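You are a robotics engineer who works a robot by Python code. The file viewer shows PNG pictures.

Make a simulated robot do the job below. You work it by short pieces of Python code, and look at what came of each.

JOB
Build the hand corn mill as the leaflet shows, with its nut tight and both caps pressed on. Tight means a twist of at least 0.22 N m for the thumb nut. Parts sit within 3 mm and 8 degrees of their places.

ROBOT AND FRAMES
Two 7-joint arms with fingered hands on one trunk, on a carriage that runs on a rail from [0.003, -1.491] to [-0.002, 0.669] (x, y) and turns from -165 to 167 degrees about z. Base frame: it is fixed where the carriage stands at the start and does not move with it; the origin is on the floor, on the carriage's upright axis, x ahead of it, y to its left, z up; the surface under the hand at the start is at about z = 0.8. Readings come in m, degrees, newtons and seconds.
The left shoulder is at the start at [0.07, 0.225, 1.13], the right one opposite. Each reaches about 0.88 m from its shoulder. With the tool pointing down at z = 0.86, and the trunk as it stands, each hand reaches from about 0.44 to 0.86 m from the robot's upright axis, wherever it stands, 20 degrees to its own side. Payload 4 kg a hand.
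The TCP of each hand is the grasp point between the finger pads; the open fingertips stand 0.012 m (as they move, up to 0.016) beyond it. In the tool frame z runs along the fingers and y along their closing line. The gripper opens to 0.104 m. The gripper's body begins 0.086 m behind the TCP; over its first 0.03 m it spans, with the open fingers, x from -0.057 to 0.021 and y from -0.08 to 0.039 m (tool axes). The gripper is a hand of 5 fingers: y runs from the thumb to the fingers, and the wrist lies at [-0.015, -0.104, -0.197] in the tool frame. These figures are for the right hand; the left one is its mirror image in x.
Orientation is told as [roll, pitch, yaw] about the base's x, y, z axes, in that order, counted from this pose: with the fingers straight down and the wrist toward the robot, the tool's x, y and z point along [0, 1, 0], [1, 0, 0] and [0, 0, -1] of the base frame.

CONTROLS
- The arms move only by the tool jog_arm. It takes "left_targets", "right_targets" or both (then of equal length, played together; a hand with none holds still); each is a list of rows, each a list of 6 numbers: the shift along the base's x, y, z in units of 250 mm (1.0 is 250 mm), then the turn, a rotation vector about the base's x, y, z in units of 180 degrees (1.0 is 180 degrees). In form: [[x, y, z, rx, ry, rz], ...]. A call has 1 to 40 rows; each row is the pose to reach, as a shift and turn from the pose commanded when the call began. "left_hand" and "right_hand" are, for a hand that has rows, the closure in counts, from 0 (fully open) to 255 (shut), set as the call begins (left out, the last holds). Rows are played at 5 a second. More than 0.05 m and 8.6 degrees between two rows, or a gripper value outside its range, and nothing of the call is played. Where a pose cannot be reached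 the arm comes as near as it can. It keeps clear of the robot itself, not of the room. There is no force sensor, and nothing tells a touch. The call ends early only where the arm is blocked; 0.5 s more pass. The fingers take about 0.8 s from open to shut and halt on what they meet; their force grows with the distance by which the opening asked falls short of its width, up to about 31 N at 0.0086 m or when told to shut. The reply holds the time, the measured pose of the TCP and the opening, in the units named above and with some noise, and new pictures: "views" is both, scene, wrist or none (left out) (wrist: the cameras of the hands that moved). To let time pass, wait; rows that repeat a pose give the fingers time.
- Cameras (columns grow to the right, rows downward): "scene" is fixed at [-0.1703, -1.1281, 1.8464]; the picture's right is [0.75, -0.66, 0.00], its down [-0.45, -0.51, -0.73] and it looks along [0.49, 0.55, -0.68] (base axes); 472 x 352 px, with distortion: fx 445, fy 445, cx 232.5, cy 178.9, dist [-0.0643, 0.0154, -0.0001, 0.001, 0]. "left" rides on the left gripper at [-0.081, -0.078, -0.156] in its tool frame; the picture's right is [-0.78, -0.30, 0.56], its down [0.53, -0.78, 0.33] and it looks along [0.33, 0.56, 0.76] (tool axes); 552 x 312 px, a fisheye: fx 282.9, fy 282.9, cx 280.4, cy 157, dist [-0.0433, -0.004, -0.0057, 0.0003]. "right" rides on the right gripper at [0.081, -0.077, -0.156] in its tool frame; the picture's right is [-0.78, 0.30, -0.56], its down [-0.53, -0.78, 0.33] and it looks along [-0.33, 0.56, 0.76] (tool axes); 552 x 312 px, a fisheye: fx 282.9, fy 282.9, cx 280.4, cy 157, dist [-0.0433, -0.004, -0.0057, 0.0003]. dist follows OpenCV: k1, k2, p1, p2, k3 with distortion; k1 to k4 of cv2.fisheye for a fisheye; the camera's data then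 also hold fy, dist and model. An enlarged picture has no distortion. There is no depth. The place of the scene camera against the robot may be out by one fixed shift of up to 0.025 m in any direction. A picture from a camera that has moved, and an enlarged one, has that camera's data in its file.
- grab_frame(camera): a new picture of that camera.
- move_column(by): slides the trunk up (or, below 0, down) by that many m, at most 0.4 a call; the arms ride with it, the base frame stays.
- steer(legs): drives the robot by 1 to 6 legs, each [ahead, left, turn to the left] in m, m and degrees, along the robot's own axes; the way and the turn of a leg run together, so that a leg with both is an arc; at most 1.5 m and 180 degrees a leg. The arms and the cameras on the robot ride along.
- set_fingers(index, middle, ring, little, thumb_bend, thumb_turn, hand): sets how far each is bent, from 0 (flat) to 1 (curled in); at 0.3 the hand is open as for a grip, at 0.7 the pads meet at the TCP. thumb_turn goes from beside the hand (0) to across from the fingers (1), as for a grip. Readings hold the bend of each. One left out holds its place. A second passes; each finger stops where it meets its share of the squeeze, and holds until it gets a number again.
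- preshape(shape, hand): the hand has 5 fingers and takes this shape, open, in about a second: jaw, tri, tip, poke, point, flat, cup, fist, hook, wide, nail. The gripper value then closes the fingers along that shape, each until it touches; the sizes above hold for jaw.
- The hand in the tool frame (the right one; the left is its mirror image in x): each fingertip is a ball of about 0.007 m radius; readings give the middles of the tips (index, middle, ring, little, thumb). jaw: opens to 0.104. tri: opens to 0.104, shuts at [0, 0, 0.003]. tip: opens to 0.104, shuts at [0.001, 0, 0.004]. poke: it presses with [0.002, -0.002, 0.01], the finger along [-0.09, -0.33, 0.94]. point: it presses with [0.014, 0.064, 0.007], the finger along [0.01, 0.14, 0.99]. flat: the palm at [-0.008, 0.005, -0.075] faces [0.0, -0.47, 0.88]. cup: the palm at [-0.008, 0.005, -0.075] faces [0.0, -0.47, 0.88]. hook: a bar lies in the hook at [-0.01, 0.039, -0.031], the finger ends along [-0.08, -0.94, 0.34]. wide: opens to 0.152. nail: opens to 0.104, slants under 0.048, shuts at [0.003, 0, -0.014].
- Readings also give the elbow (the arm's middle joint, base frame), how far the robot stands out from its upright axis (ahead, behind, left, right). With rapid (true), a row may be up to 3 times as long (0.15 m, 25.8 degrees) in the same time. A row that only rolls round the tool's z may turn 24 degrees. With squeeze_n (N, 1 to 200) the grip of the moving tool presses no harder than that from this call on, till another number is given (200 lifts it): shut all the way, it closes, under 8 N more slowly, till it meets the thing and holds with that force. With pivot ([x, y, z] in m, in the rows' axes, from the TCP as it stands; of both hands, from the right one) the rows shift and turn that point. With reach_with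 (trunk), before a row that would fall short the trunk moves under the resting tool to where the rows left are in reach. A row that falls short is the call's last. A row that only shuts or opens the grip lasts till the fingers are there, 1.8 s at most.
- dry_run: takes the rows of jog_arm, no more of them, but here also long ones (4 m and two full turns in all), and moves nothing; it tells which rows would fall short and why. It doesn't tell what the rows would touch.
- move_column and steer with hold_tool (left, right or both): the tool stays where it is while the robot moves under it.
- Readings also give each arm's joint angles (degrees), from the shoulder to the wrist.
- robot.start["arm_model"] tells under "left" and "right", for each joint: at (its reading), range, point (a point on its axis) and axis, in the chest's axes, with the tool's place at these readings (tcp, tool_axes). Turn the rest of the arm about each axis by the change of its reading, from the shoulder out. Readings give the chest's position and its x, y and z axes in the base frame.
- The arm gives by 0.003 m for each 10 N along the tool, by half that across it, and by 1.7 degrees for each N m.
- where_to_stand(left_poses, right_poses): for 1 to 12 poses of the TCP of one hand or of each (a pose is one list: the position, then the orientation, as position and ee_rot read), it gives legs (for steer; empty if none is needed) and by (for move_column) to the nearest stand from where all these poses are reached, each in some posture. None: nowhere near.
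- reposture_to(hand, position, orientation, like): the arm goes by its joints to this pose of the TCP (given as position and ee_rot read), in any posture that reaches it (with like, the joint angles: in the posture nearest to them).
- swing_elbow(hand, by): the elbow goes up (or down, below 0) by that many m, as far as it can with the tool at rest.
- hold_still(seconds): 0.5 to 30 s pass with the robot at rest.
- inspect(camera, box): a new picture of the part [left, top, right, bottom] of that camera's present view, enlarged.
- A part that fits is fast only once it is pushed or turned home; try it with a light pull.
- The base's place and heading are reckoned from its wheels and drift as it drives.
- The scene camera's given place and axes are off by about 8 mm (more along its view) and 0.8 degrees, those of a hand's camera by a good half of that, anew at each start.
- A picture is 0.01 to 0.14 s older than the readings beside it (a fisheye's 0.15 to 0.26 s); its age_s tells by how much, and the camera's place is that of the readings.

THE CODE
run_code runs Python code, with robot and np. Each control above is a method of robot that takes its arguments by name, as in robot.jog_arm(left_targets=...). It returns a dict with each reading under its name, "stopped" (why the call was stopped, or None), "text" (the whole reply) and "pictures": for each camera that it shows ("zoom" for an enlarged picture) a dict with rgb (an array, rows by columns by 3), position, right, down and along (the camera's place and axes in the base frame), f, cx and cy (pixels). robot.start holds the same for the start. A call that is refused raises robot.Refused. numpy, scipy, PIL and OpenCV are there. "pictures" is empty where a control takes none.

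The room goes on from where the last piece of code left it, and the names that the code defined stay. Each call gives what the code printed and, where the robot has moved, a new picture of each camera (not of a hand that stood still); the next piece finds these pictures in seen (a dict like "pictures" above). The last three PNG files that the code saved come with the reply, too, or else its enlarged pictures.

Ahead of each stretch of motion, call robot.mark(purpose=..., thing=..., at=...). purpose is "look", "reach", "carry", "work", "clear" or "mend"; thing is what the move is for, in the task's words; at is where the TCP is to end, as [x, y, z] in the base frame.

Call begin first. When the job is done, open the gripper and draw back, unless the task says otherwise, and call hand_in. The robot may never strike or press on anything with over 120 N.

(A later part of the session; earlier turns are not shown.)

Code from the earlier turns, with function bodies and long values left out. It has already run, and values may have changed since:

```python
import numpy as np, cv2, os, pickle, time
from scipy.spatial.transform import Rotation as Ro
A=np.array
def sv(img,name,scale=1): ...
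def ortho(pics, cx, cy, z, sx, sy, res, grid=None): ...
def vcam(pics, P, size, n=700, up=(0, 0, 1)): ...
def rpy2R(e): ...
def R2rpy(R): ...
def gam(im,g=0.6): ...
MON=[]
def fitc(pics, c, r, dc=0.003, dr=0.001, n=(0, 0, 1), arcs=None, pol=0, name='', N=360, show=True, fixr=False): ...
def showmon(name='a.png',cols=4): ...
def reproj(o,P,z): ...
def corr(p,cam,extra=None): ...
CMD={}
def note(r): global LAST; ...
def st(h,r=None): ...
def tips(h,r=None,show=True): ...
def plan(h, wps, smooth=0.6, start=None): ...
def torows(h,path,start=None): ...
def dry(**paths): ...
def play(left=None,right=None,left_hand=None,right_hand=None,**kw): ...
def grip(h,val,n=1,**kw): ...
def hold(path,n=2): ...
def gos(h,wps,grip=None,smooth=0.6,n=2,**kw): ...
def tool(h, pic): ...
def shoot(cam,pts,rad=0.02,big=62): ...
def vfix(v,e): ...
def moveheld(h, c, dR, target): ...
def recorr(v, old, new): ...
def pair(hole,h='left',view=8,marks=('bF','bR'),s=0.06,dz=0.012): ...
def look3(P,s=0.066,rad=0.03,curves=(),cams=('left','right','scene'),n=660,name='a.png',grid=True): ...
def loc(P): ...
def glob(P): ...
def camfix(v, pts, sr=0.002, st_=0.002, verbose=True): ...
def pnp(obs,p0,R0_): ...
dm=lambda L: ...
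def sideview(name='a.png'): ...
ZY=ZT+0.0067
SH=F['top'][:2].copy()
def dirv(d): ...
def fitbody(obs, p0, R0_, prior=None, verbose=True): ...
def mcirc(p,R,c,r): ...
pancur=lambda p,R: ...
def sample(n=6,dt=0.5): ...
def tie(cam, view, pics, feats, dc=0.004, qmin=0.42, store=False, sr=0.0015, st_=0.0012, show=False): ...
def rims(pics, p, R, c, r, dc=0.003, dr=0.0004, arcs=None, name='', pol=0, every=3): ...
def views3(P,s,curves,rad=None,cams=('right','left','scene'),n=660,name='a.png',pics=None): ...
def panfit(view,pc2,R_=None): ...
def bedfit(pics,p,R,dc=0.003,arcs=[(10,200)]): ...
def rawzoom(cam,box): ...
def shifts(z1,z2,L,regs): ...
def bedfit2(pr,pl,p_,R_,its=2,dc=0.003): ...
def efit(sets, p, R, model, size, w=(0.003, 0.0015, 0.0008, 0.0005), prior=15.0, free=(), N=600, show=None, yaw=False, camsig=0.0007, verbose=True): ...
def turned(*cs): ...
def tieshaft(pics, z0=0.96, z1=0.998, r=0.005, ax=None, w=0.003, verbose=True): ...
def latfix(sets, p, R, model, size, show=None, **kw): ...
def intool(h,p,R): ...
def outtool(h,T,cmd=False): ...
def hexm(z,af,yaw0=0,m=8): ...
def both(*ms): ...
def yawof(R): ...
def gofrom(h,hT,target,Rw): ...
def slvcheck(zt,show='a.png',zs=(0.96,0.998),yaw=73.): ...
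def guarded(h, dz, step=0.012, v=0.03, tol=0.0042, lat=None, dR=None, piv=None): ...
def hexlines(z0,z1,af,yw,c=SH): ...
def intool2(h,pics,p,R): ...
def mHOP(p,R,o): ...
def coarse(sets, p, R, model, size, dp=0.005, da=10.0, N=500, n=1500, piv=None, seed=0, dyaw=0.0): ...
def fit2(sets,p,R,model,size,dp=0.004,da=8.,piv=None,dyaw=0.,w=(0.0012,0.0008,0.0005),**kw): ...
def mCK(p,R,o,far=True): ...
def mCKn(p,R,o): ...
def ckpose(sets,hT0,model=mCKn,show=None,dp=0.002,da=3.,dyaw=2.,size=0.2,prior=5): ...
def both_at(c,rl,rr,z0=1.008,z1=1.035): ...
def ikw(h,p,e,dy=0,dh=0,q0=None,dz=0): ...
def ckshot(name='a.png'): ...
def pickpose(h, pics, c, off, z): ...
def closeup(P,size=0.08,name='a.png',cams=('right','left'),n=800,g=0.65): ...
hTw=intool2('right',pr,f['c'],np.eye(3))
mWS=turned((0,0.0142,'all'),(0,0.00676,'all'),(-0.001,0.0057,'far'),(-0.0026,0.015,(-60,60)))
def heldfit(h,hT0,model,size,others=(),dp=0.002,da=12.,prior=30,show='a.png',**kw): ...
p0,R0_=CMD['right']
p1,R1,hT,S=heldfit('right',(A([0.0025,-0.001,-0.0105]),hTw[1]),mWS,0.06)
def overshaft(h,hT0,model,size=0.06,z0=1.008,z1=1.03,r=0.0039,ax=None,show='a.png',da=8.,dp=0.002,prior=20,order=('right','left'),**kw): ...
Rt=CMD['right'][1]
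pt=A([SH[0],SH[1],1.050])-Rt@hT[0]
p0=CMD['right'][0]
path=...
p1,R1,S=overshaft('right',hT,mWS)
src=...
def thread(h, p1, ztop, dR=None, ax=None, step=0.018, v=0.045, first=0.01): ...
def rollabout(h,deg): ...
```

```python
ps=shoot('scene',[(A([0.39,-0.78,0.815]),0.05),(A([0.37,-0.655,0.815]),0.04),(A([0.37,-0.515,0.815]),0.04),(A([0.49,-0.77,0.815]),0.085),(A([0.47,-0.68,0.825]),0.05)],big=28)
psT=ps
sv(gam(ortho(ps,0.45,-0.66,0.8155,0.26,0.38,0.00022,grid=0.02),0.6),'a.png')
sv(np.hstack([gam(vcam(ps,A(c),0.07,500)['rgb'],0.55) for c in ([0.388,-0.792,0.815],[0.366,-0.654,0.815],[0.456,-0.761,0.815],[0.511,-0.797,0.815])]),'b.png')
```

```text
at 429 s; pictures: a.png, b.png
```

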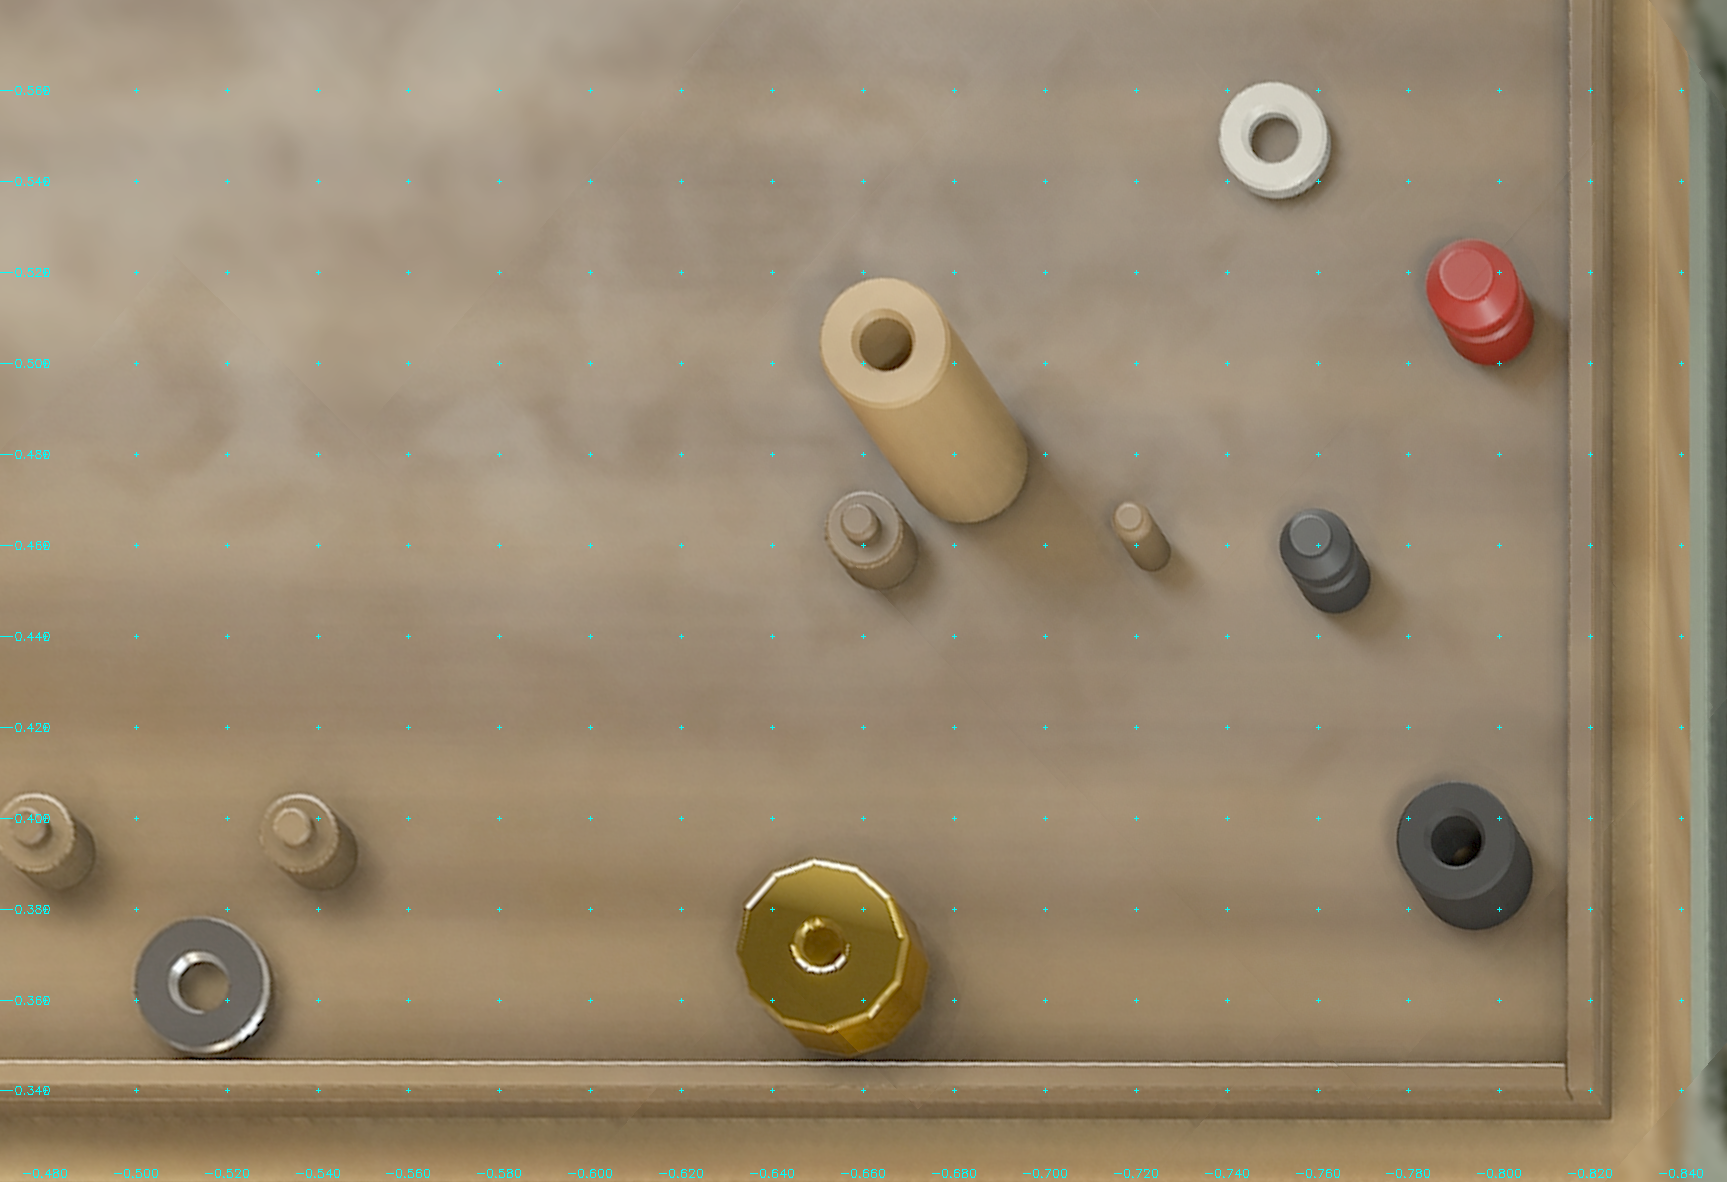

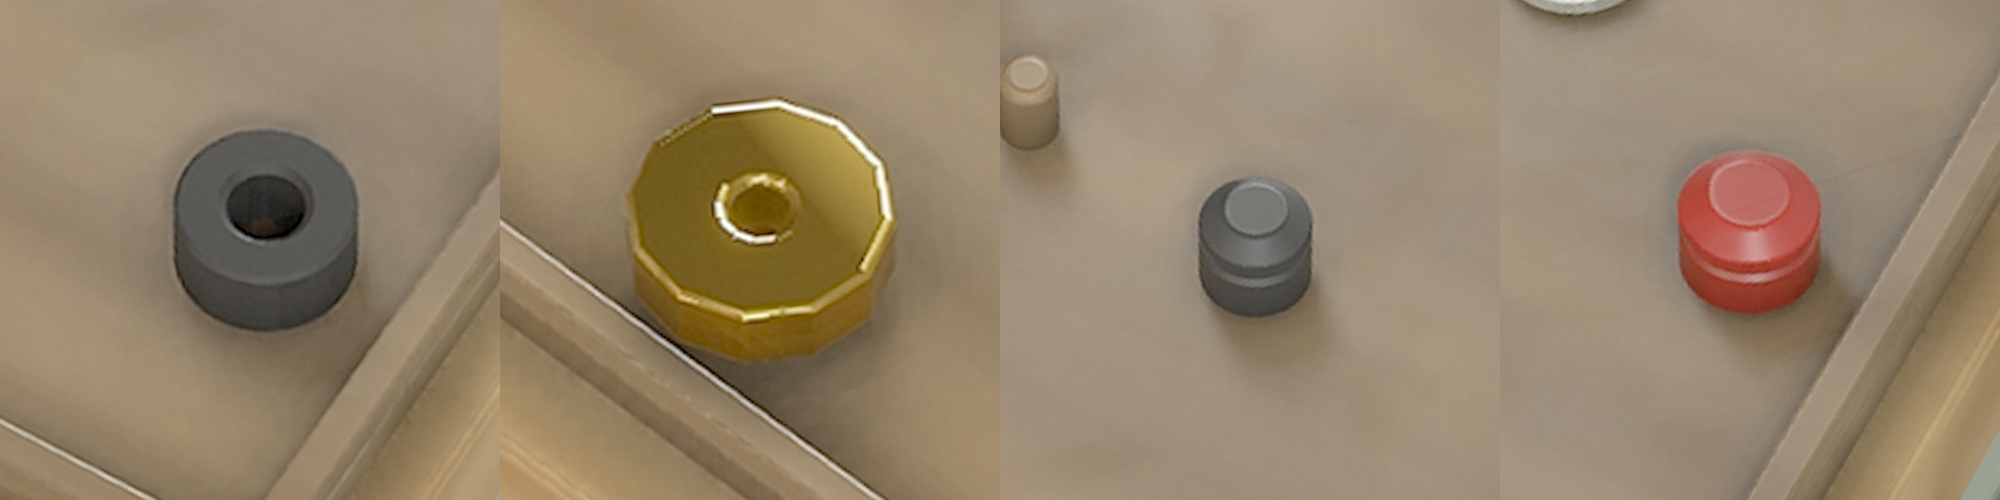

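```python
p0=CMD['right'][0]; sp=A([0.3905,-0.7925,ZY+0.014])
robot.mark(purpose='clear',thing='steel washer',at=[0.452,0.02,1.06])
path=[CMD['right']]*3+hold(plan('right',[(p0+A([0,0,0.06]),None,0.1),((0.452,-0.02,1.072),None,0.15),((0.44,-0.14,1.065),(2,0,38),0.23),((0.40,-0.66,0.915),(0,0,8),0.24),((sp[0],sp[1]-0.002,0.862),(0,0,5),0.2),((sp[0],sp[1]-0.002,0.838),None,0.08)]),2)
dry(right=path)
k=next(i for i,(p,R) in enumerate(path) if p[1]<0.0); print(k,len(path))
play(right=path[:k+1],right_hand=162,squeeze_n=200)
robot.mark(purpose='reach',thing='rubber spacer',at=[sp[0],sp[1]-0.002,ZY-0.0055])
play(right=path[k+1:]); tips('right')
pl=shoot('left',[(A([SH[0],SH[1],1.0]),0.045)],big=100)
pr=shoot('right',[(sp,0.025),(A([0.457,-0.762,0.82]),0.02),(A([0.368,-0.655,0.82]),0.025)],big=100)
mSP=turned((0,0.0125,'all'),(0,0.0067,'all'),(-0.014,0.013,(-75,75)),('side',-0.013,-0.001,0.013,0.013))
p1,R1=fit2([pr,psT],sp,np.eye(3),mSP,0.06,dp=0.003,da=0.5,prior=0.5,camsig=0.002,show='a.png')
sv(gam(vcam(pl,A([SH[0],SH[1],1.0]),0.09,700)['rgb'],0.7),'b.png')
```

```text
dry right 33 right hand would fall short: row 17, 18, 19, 20, 21 (row 17: joint 4 at its end (1 is at the shoulder); short by 0.012 m and 1.0 degrees; another posture of the arm reaches the last pose; with reach_with the robot looks for a place from which the rows are in reach)
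8 33
right t 432.4 [0.4543, -0.0073, 1.0626] [3.9, -0.1, 44.7] open 0.0381 off mm [ 3.1 -3.2  1.5] deg [ 0.1 -0.1  0.1] q [90.8, 9.0, -83.5, 102.4, 62.5, -73.3, 60.7] elbow [0.4396, -0.4127, 1.2194] chest z 1.2153
CHECK: time: 434.7
left_position: [0.4504, 0.2166, 1.0187]
left_ee_rot: [-40.0, 0.1, -0.2]
left_opening: 0.052
left_shape: tri
left_bend: [0.5, 0.5, 0.95, 0.96, 0.49, 1.0]
left_fingertips: [[-0.0087, 0.0327, 0.0037], [0.0089, 0.0332, 0.0028], [0.0255, -0.0066, -0.0563], [0.0359, -0.0088, -0.0607], [-0.0007, -0.0355, 0.0032]]
left_joint angles: [59.3, 87.1, -66.9, 99.0, 129.3, -45.1, -2.5]
left_elbow: [0.0266, 0.3579, 1.2026]
right_position: [0.4285, -0.3516, 1.0024]
right_ee_rot: [1.4, 0.4, 25.8]
right_opening: 0.0381
right_shape: nail
right_bend: [0.65, 0.93, 0.95, 0.96, 0.44, 1.0]
right_fingertips:
right t 434.7 [0.4285, -0.3516, 1.0024] [1.4, 0.4, 25.8] open 0.0381 off mm [ 38.  442.9 164.4] deg [ 1.3  0.8 20.8] q [83.0, 71.8, -85.9, 143.8, 56.3, -68.7, 60.2] elbow [0.267, -0.7263, 1.1985] chest z 1.2139
right nail bend [0.65, 0.93, 0.95, 0.96, 0.44, 1.0] tips mm [[1.2, 25.7, -13.9], [-9.3, -3.5, -47.6], [-24.2, -6.7, -55.0], [-37.1, -7.7, -62.3], [1.6, -27.7, -14.9]]
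out of view right [ 0.3905 -0.7925  0.8226] [351.1819 411.2862]
out of view right [ 0.457 -0.762  0.82 ] [363.0905 381.014 ]
out of view right [ 0.368 -0.655  0.82 ] [304.6706 395.1338]
coarse [ 0.3929 -0.7918  0.8212] [ 0.01  -0.005  1.   ] score 0.602
efit p [ 0.3987 -0.7884  0.8108] rpy [0.3 0.7 0. ] axis [ 0.012 -0.005  1.   ] sd [2.2 2.1 2.5] [0.3 0.4 0.1] cam shift mm [[-0.0, 0.1]] n 146
at 435 s; pictures: scene, right, a.png, b.png
```

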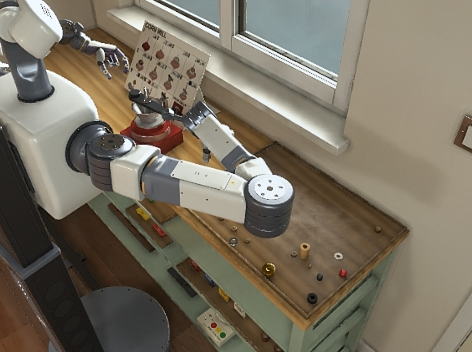

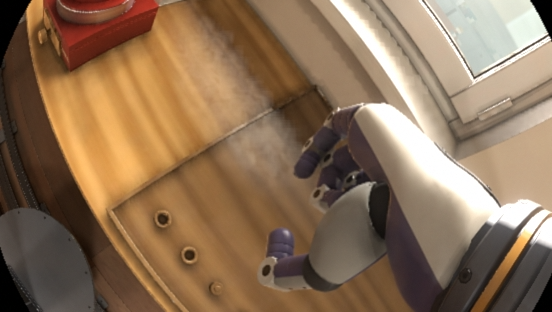

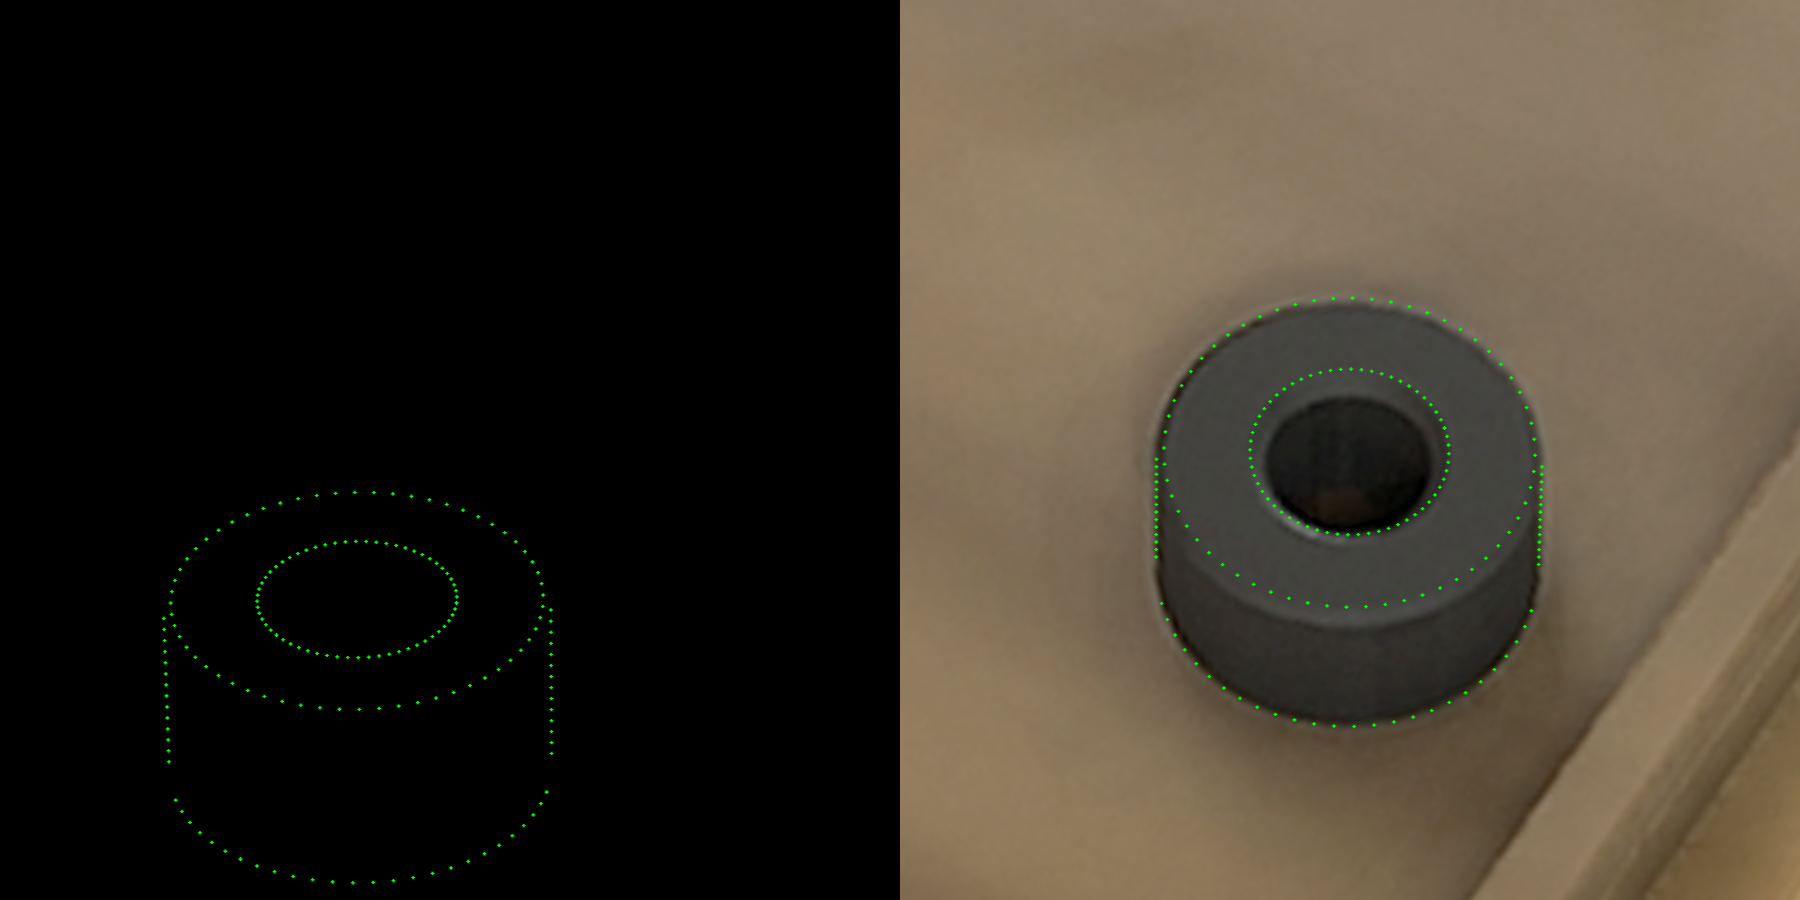

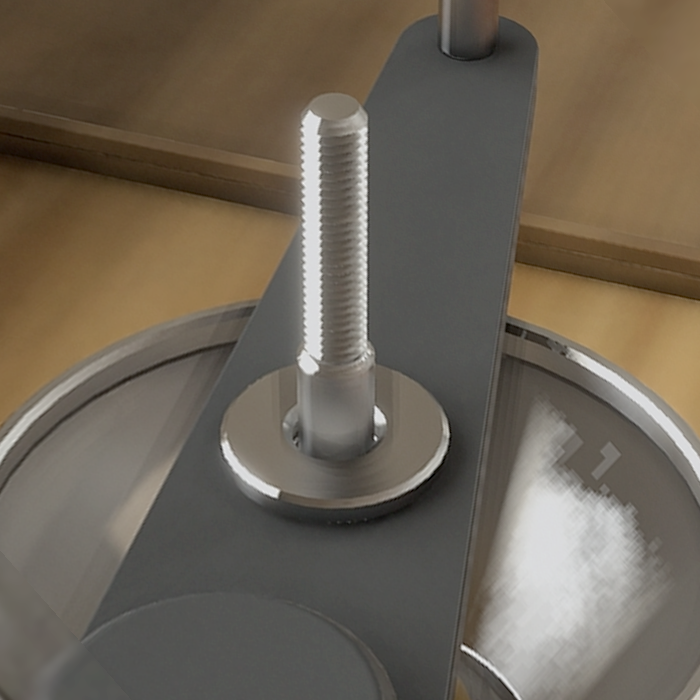

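```python
def anchor(h):
    g=corr(robot.grab_frame(camera=h)['pictures'][h],h); CMD[h]=tool(h,g); st(h)
anchor('right')
path=hold(plan('right',[((0.47,-0.47,0.945),(0,0,12),0.22),((0.425,-0.68,0.895),(0,0,5),0.24),((sp[0],sp[1]-0.002,0.862),(0,0,5),0.2),((sp[0],sp[1]-0.002,0.838),None,0.08)]),2)
if dry(right=path):
    play(right=path); tips('right')
    pr=shoot('right',[(sp,0.025),(A([0.457,-0.762,0.82]),0.02),(A([0.368,-0.655,0.82]),0.025)],big=100)
    mSP=turned((0,0.0125,'all'),(0,0.0067,'all'),(-0.012,0.013,(-75,75)),('side',-0.011,-0.001,0.013,0.013))
    sp=A([0.3905,-0.7925,ZY+0.012])
    p1,R1=fit2([pr,psT],sp,np.eye(3),mSP,0.06,dp=0.003,da=0.5,prior=0.5,camsig=0.002,show='a.png')
```

```text
right t 434.7 [0.4285, -0.3516, 1.0024] [1.4, 0.4, 25.8] open 0.0381 off mm [ 0.   0.5 -0.5] deg [0.1 0.  0. ] q [83.0, 71.8, -85.9, 143.8, 56.3, -68.7, 60.2] elbow [0.267, -0.7263, 1.1985] chest z 1.2139
dry right 18 every row is in reach
right t 438.4 [0.3921, -0.7963, 0.8389] [-0.2, -0.2, 5.2] open 0.0381 off mm [ 1.6 -1.8  0.9] deg [-0.2 -0.2  0.2] q [77.7, 111.4, -115.3, 96.5, 116.8, -18.4, -35.9] elbow [0.0351, -0.762, 1.2281] chest z 1.2138
right nail bend [0.65, 0.93, 0.95, 0.96, 0.44, 1.0] tips mm [[1.2, 25.7, -13.9], [-9.3, -3.5, -47.6], [-24.2, -6.7, -55.0], [-37.1, -7.7, -62.3], [1.6, -27.7, -14.9]]
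coarse [ 0.3912 -0.7927  0.8237] [ 0.01  -0.007  1.   ] score 1.021
efit p [ 0.3921 -0.7934  0.8224] rpy [1.1 1.1 0. ] axis [ 0.019 -0.018  1.   ] sd [0.2 0.2 0.4] [0.3 0.3 0.1] cam shift mm [[-0.9, -0.0]] n 308
at 438 s; pictures: scene, right, a.png
```

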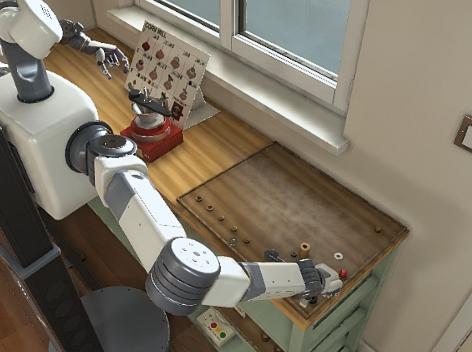

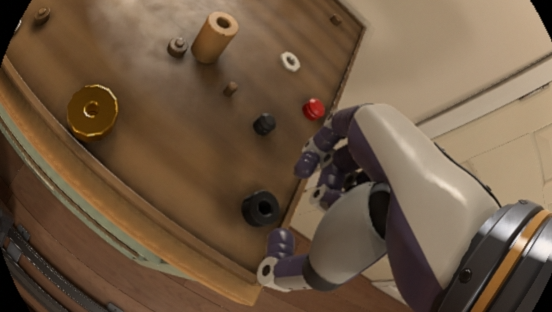

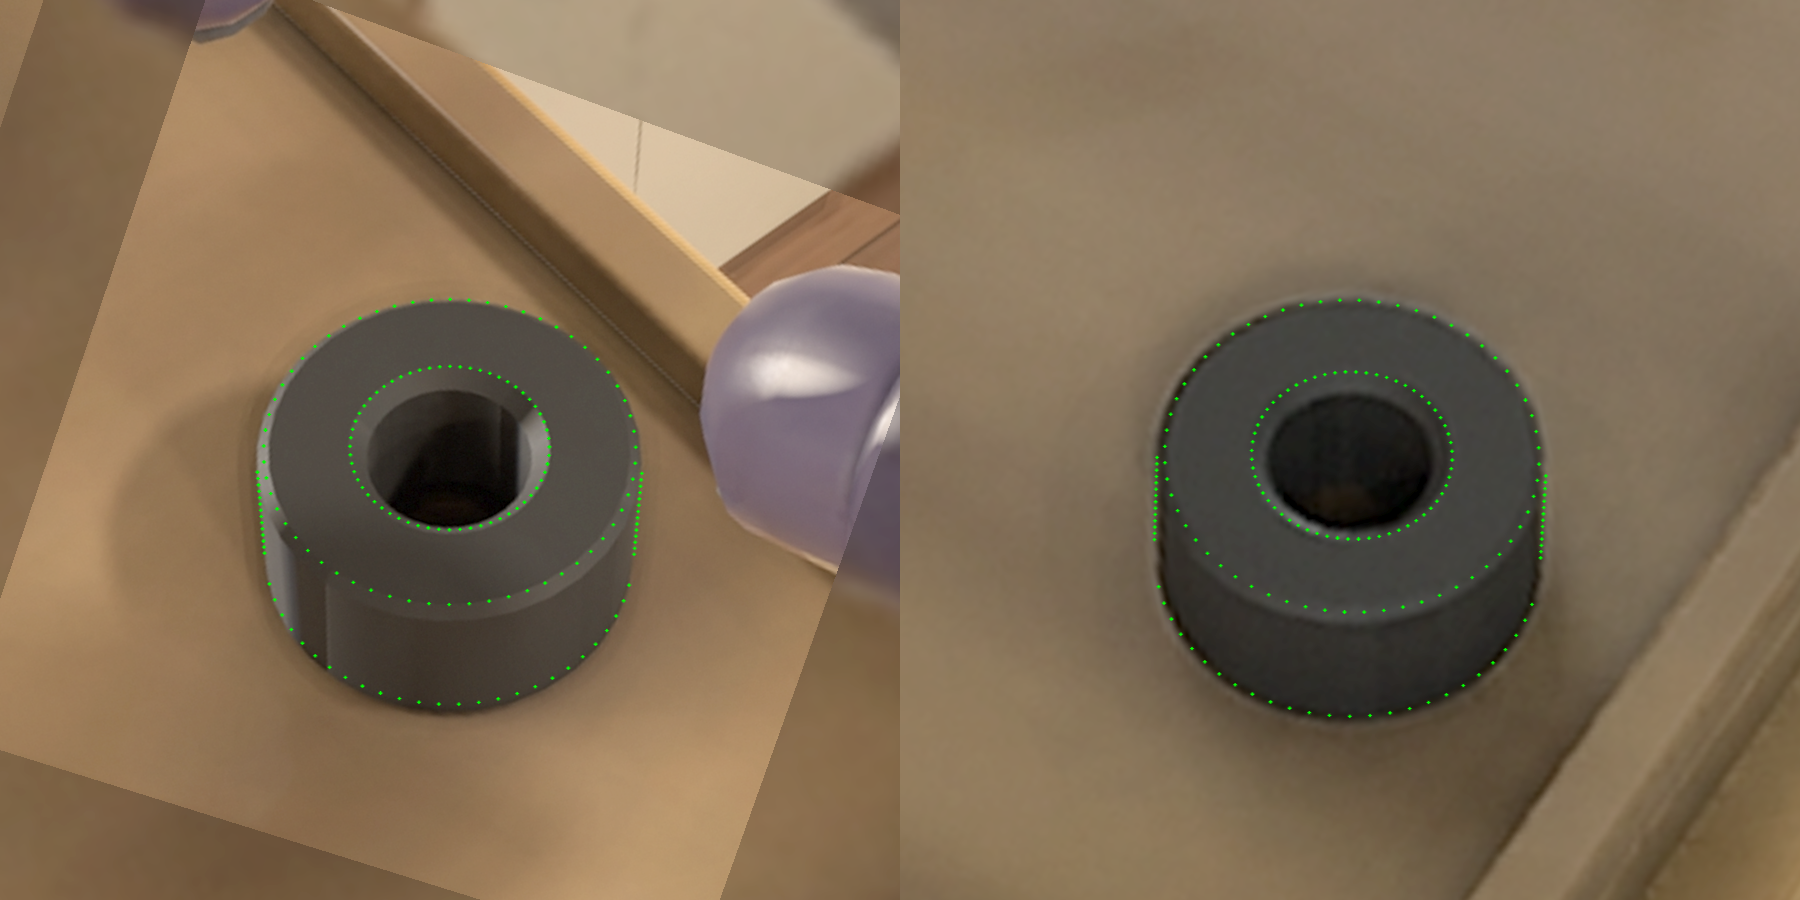

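```python
mSP=turned((0,0.0123,'all'),(0,0.0067,'all'),(-0.001,0.0057,'far'),(-0.0126,0.013,(-75,75)),('side',-0.012,-0.001,0.013,0.013))
p1,R1=efit([pr],p1,np.eye(3),mSP,0.06,w=(0.0012,0.0008,0.0005),prior=0.3); sp=reproj(pr[0]['position'],p1,ZY+0.013); print(sp)
prSP=pr
p=pickpose('right',pr,sp,(0.002,-0.001,-0.0145),0.8025)
gos('right',[(p+A([0,0,0.026]),None,0.03),(p+A([0,0,0.008]),None,0.05),(p,None,0.03)],n=2); T=tips('right')
pr=shoot('right',[(sp,0.03)],big=100); p1,R1=fit2([pr],sp,np.eye(3),mSP,0.06,dp=0.002,da=0.3,prior=0.3,show='b.png'); p1=reproj(pr[0]['position'],p1,ZY+0.013)
hT0=intool2('right',pr,p1,np.eye(3)); print('in tool',(hT0[0]*1000).round(1))
if abs(hT0[0][0]-0.002)<0.0018:
    grip('right',255,n=8,squeeze_n=5)
    robot.mark(purpose='carry',thing='rubber spacer',at=[SH[0],SH[1],0.984])
    p0,R0_=CMD['right']; play(right=hold([(p0+A([0,0,0.008*i]),R0_) for i in range(1,6)],2)); tips('right')
    p1,R1,hT,S=heldfit('right',(A([0.0025,-0.001,hT0[0][2]]),hT0[1]),mSP,0.06)
```

```text
efit p [ 0.3921 -0.7934  0.8223] rpy [0.3 0.3 0. ] axis [ 0.005 -0.005  1.   ] sd [0.2 0.2 0.4] [0.2 0.2 0.1] cam shift mm [] n 185
[ 0.3924 -0.7937  0.8216]
arm off [ 1.6 -3.   0.3] to [ 0.3925 -0.7935  0.8025]
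right t 440.5 [0.3918, -0.7941, 0.8035] [-0.2, -0.1, 5.2] open 0.0381 off mm [-0.7 -0.6  1. ] deg [-0.2 -0.1  0.2] q [83.9, 108.3, -125.3, 93.2, 121.9, -14.5, -41.9] elbow [0.0557, -0.7671, 1.2132] chest z 1.2138
right nail bend [0.65, 0.93, 0.95, 0.96, 0.44, 1.0] tips mm [[1.2, 25.7, -13.9], [-9.3, -3.5, -47.6], [-24.2, -6.7, -55.0], [-37.1, -7.7, -62.3], [1.6, -27.7, -14.9]]
coarse [ 0.3915 -0.7924  0.8214] [ 0.002 -0.004  1.   ] score 0.5
efit p [ 0.391  -0.7919  0.8223] rpy [0.4 0.3 0. ] axis [ 0.005 -0.007  1.   ] sd [0.2 0.2 0.3] [0.2 0.2 0.1] cam shift mm [] n 181
in tool [  2.7   0.2 -18.6]
right t 443.1 [0.3918, -0.7941, 0.8037] [-0.2, -0.2, 5.2] open 0.0209 off mm [-0.7 -0.6  1.2] deg [-0.2 -0.2  0.2] q [83.9, 108.3, -125.3, 93.2, 121.9, -14.6, -41.9] elbow [0.0557, -0.7671, 1.2132] chest z 1.2138
right nail bend [0.72, 0.98, 0.99, 1.0, 0.5, 1.0] tips mm [[3.2, 16.4, -13.3], [-9.2, -3.3, -54.6], [-24.5, -6.6, -60.7], [-37.6, -6.8, -66.8], [2.0, -20.6, -15.6]]
right t 444.6 [0.3912, -0.7951, 0.8437] [-0.1, -0.2, 5.1] open 0.0208 off mm [-1.3 -1.6  1.2] deg [-0.1 -0.2  0.1] q [76.4, 111.9, -113.5, 97.5, 115.7, -18.7, -34.4] elbow [0.0373, -0.7635, 1.2343] chest z 1.2138
right nail bend [0.72, 0.98, 0.99, 1.0, 0.5, 1.0] tips mm [[3.2, 16.4, -13.3], [-9.2, -3.3, -54.6], [-24.5, -6.6, -60.7], [-37.6, -6.8, -66.8], [2.0, -20.6, -15.6]]
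coarse [ 0.3887 -0.7913  0.8631] [ 0.023 -0.005  1.   ] score 0.618
efit p [ 0.3883 -0.791   0.8637] rpy [ 0.6  1.2 -0. ] axis [ 0.02 -0.01  1.  ] sd [0.2 0.2 0.4] [0.4 0.5 0.1] cam shift mm [] n 168
in tool [  4.5  -2.2 -19.6] axis [-0.014  0.023 -1.   ] tilt 1.3
at 445 s; pictures: scene, right, b.png, a.png
```

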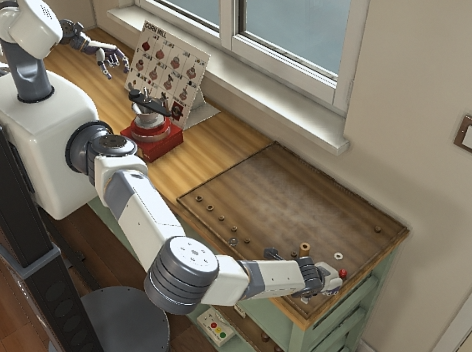

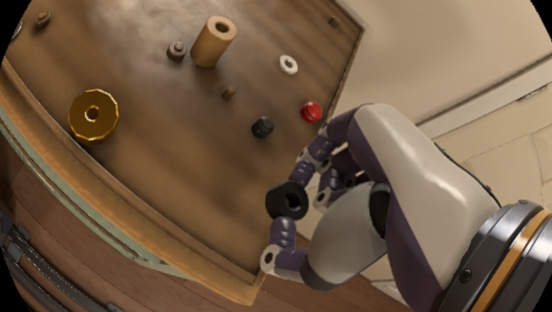

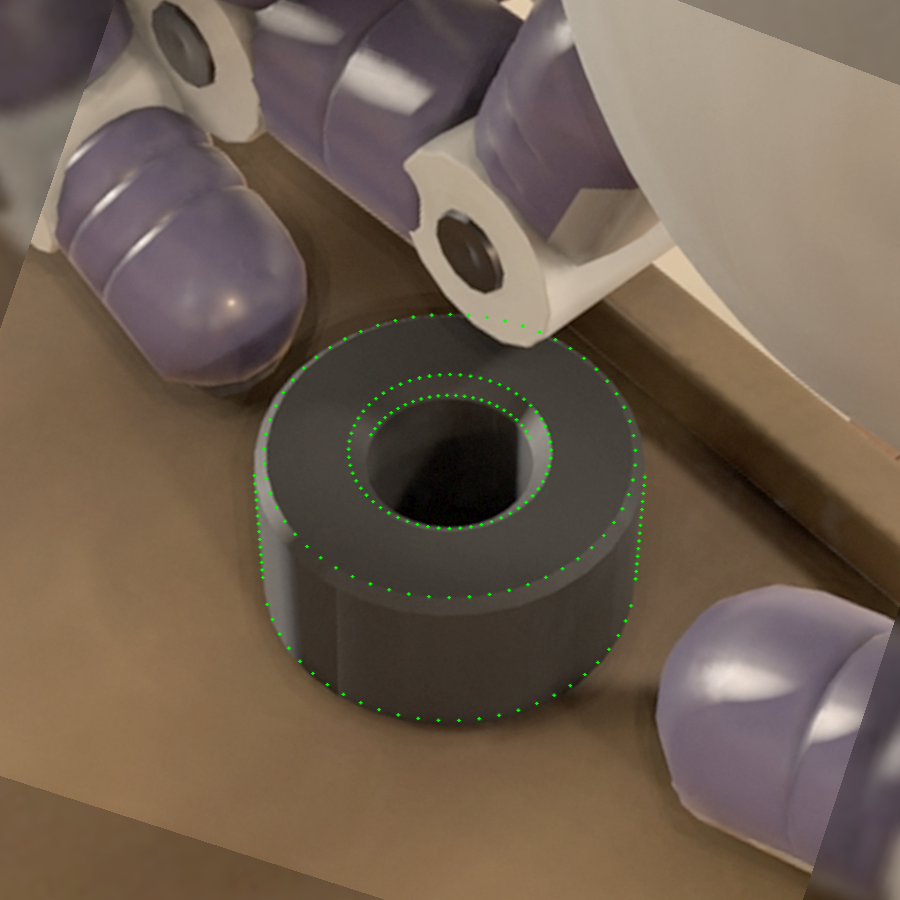

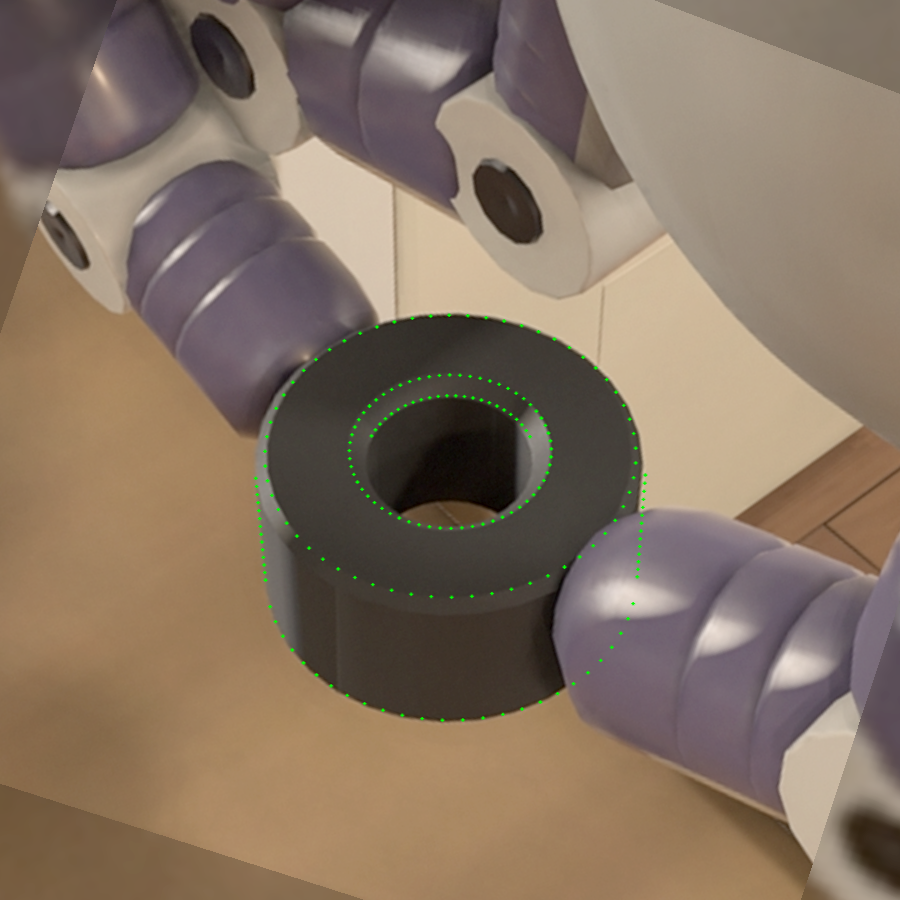

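```python
hT=(A([0.0040,-0.0019,-0.0189]),hT[1])
Rt=rpy2R((1,0,45)); pt=A([SH[0],SH[1],1.0595])-Rt@hT[0]
path=hold(plan('right',[((0.425,-0.70,0.89),None,0.18),((0.505,-0.46,0.96),(0,0,15),0.235),((0.515,-0.15,1.065),(1,0,38),0.235),(pt+A([0.004,-0.015,0.016]),Rt,0.2),(pt,None,0.05)]),3)
if dry(right=path):
    play(right=path); tips('right')
    p1,R1,S=overshaft('right',hT,mSP,z0=1.006,z1=1.026)
```

```text
dry right 29 every row is in reach
right t 450.5 [0.4541, 0.0331, 1.0418] [0.9, -0.4, 44.9] open 0.0203 off mm [ 0.3 -0.4  1.3] deg [ 0.2 -0.4 -0.1] q [85.8, 1.0, -81.7, 95.4, 55.7, -77.1, 58.2] elbow [0.4355, -0.3706, 1.1876] chest z 1.2136
right nail bend [0.72, 0.98, 0.99, 1.0, 0.5, 1.0] tips mm [[3.2, 16.4, -13.3], [-9.2, -3.3, -54.6], [-24.5, -6.6, -60.7], [-37.6, -6.8, -66.8], [2.0, -20.6, -15.6]]
shaft seen -0.95 mm along [-0.02  1.    0.  ]
shaft seen 1.1 mm along [0.94 0.34 0.  ]
coarse [0.4486 0.0347 1.0588] [-0.005 -0.024  1.   ] score 1.01
efit p [0.4486 0.0347 1.059 ] rpy [ 1.6  0.3 39.9] axis [ 0.022 -0.019  1.   ] sd [0.3 0.  0.3] [0.2 0.3 0.1] cam shift mm [[-0.2, 0.1]] n 351
in tool [  5.2  -0.9 -18.7] from axis mm [-1.28 -0.06] z 1.059 tilt 1.7
at 451 s; pictures: scene, right, b.png, a.png
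```

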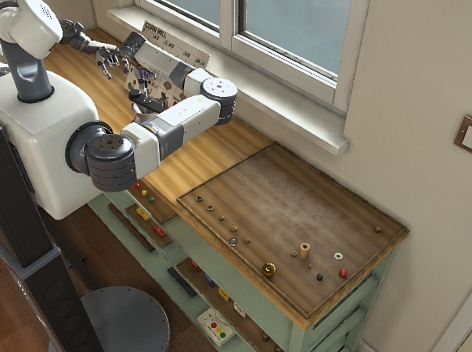

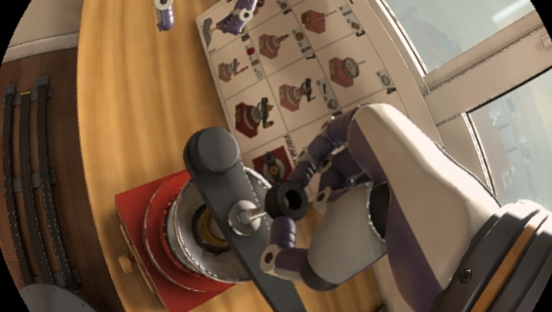

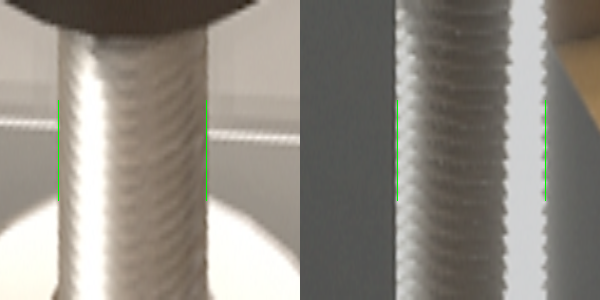

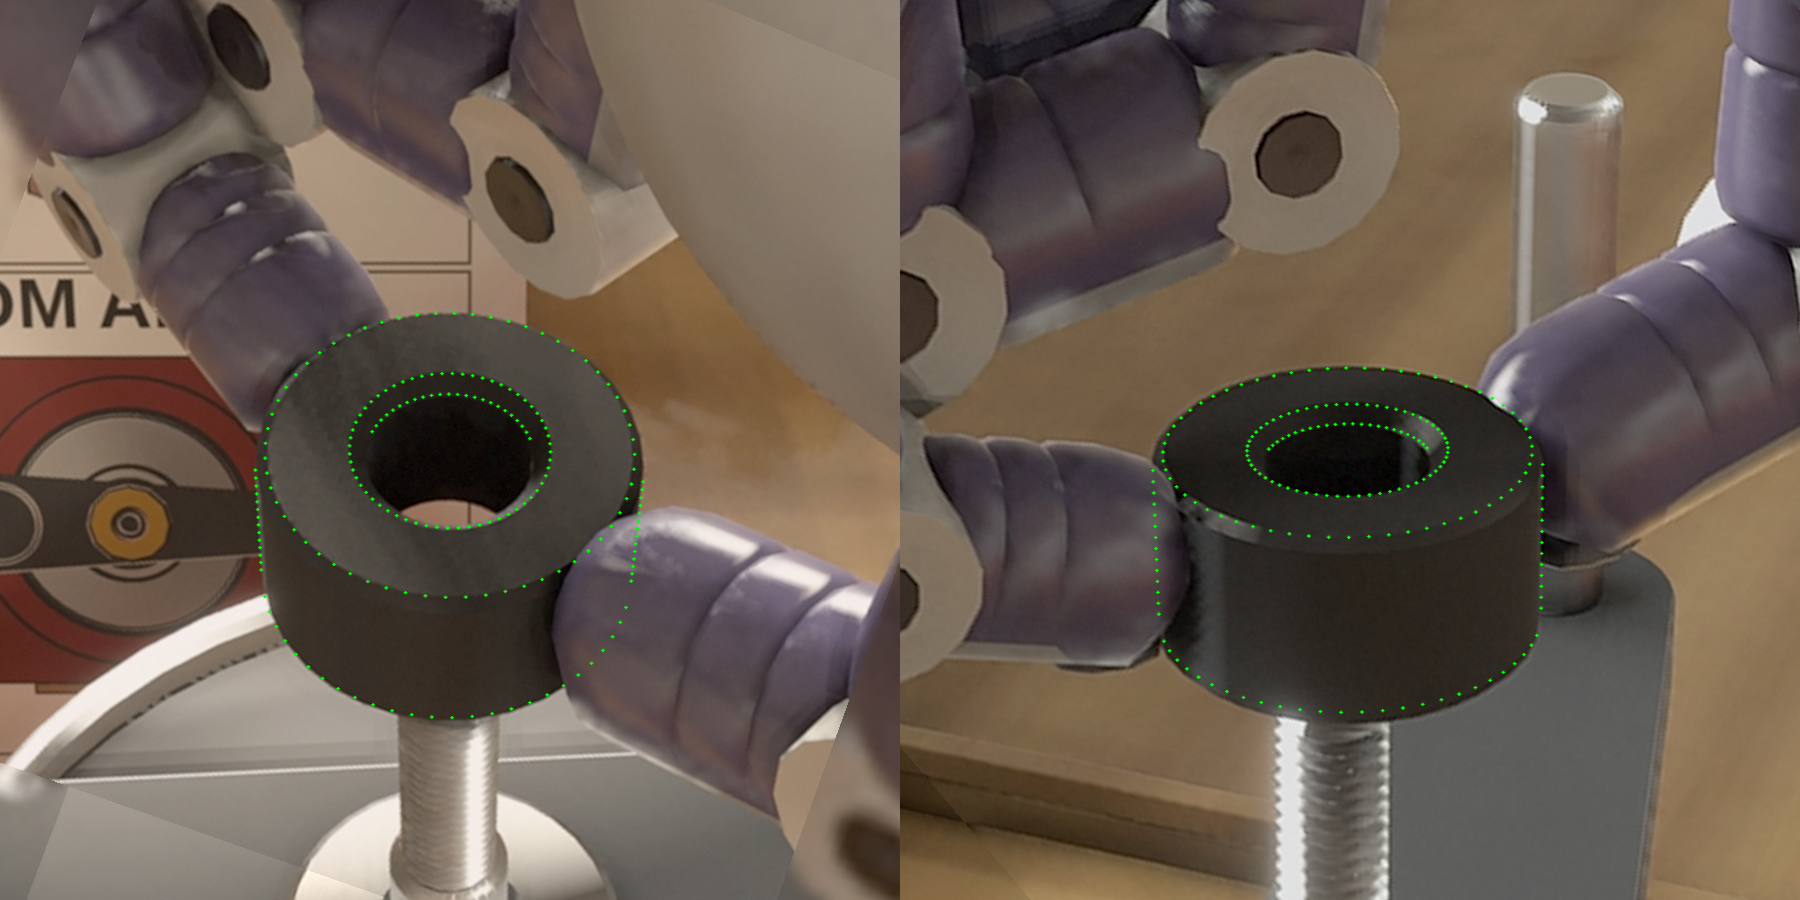

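```python
ok=thread('right',p1,1.0040,dR=rollabout('right',-1.2),first=0.012); tips('right'); print(R2rpy(CMD['right'][1]))
time.sleep(0.3); S=closeup(A([SH[0],SH[1],1.005]),0.1)
```

```text
start off [1.3 0.2 1.1]
 step 0 z 1.0143 off [-1.5 -1.2 -0.4] fingers 0.0
 step 1 z 1.0 off [-0.8 -1.3  0.1] fingers 0.0
 step 2 z 0.9857 off [-1.1 -0.9  0.7] fingers 1.9
right nail bend [0.72, 0.98, 0.99, 1.0, 0.5, 1.0] tips mm [[3.7, 16.3, -15.1], [-9.2, -3.3, -54.6], [-24.5, -6.6, -60.7], [-37.6, -6.8, -66.8], [2.0, -20.6, -15.6]]
[-0.2  0.  45. ]
at 454 s; pictures: scene, right, a.png
```

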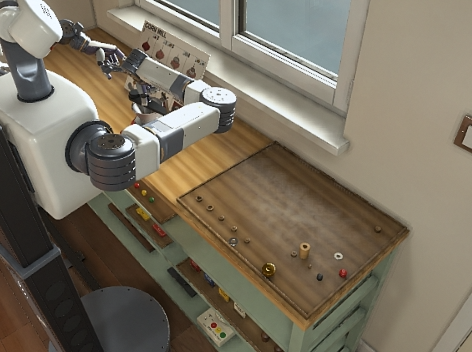

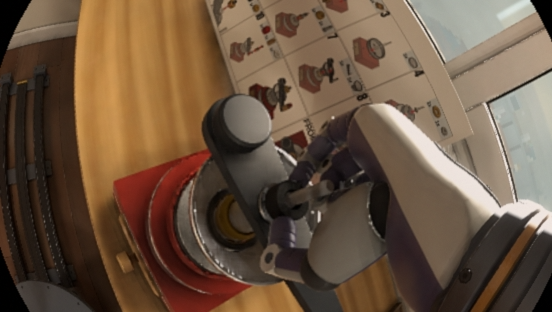

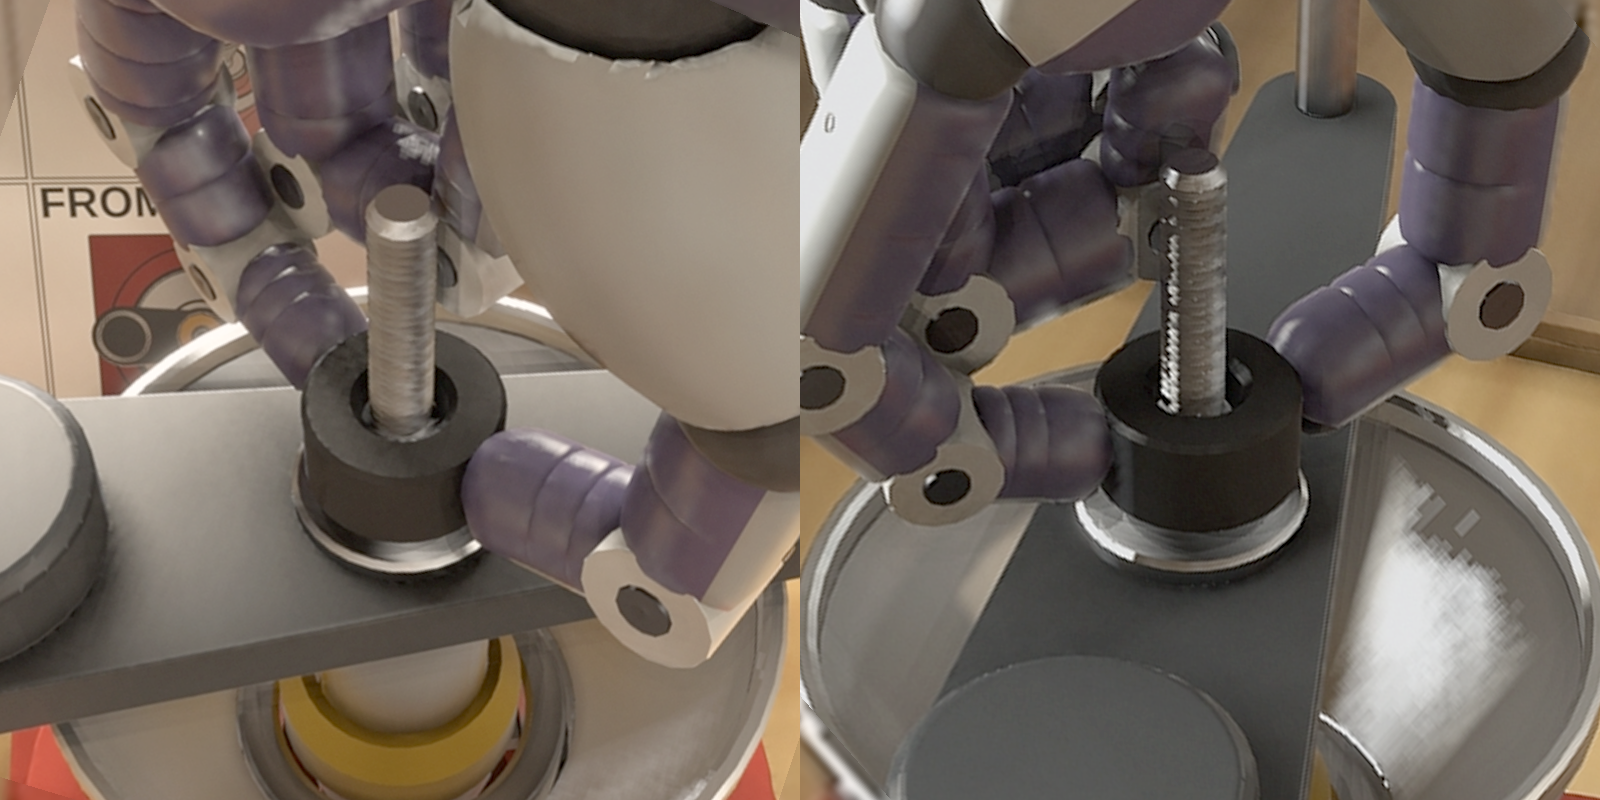

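```python
p0=CMD['right'][0]; wC=A([0.3655,-0.5135,ZY+0.003])
path=[CMD['right']]*3+hold(plan('right',[(p0+A([0,0,0.06]),None,0.1),((0.462,-0.02,1.072),None,0.15),((0.49,-0.15,1.06),(0,0,55),0.22),((0.44,-0.40,0.91),(0,0,80),0.235),((wC[0]+0.004,wC[1]+0.005,0.85),(0,0,88),0.2),((wC[0]+0.002,wC[1],0.828),None,0.08)]),2)
if dry(right=path):
    robot.mark(purpose='clear',thing='rubber spacer',at=[0.458,0.0,1.06])
    k=next(i for i,(p,R) in enumerate(path) if p[1]<0.0); print(k,len(path))
    play(right=path[:k+1],right_hand=156,squeeze_n=200)
    robot.mark(purpose='reach',thing='second steel washer',at=[wC[0]+0.002,wC[1],ZY-0.0073])
    play(right=path[k+1:]); tips('right')
    pl=shoot('left',[(A([SH[0],SH[1],1.0]),0.045)],big=100); pr=shoot('right',[(wC,0.04)],big=100)
    f=fitc(pr,wC,0.0142,0.004,0.0005,name='outer'); g=fitc(pr,f['c'],0.0067,0.001,0.0005,name='bore'); print(f['c'],f['r'],g['c'],g['r']); showmon('b.png')
    sv(np.hstack([gam(vcam(pr,wC,0.11,700)['rgb'],0.7),gam(vcam(pl,A([SH[0],SH[1],1.0]),0.09,700)['rgb'],0.7)]),'a.png')
```

```text
dry right 28 every row is in reach
8 28
right t 457.5 [0.4599, -0.007, 1.0621] [0.0, -0.1, 45.6] open 0.041 off mm [-0.8 -1.7  1.3] deg [0.2 0.1 0.1] q [87.6, 7.2, -79.9, 101.1, 58.9, -78.8, 56.2] elbow [0.4386, -0.4056, 1.204] chest z 1.2143
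right t 461.4 [0.367, -0.5142, 0.8299] [0.2, -0.1, 88.0] open 0.041 off mm [-0.5 -0.7  1.9] deg [0.1 0.2 0. ] q [49.0, 91.4, -85.9, 115.6, 118.7, -41.0, -82.0] elbow [0.1547, -0.767, 1.2055] chest z 1.2124
right nail bend [0.64, 0.93, 0.95, 0.96, 0.43, 1.0] tips mm [[1.6, 26.7, -14.0], [-8.9, -3.0, -48.3], [-25.2, -7.0, -55.9], [-36.0, -8.6, -61.7], [1.1, -28.7, -15.0]]
[ 0.3669 -0.5131  0.8116] 0.014226778512333702 [ 0.3669 -0.5131  0.8116] 0.0068503754133752105
at 461 s; pictures: scene, right, b.png, a.png
```

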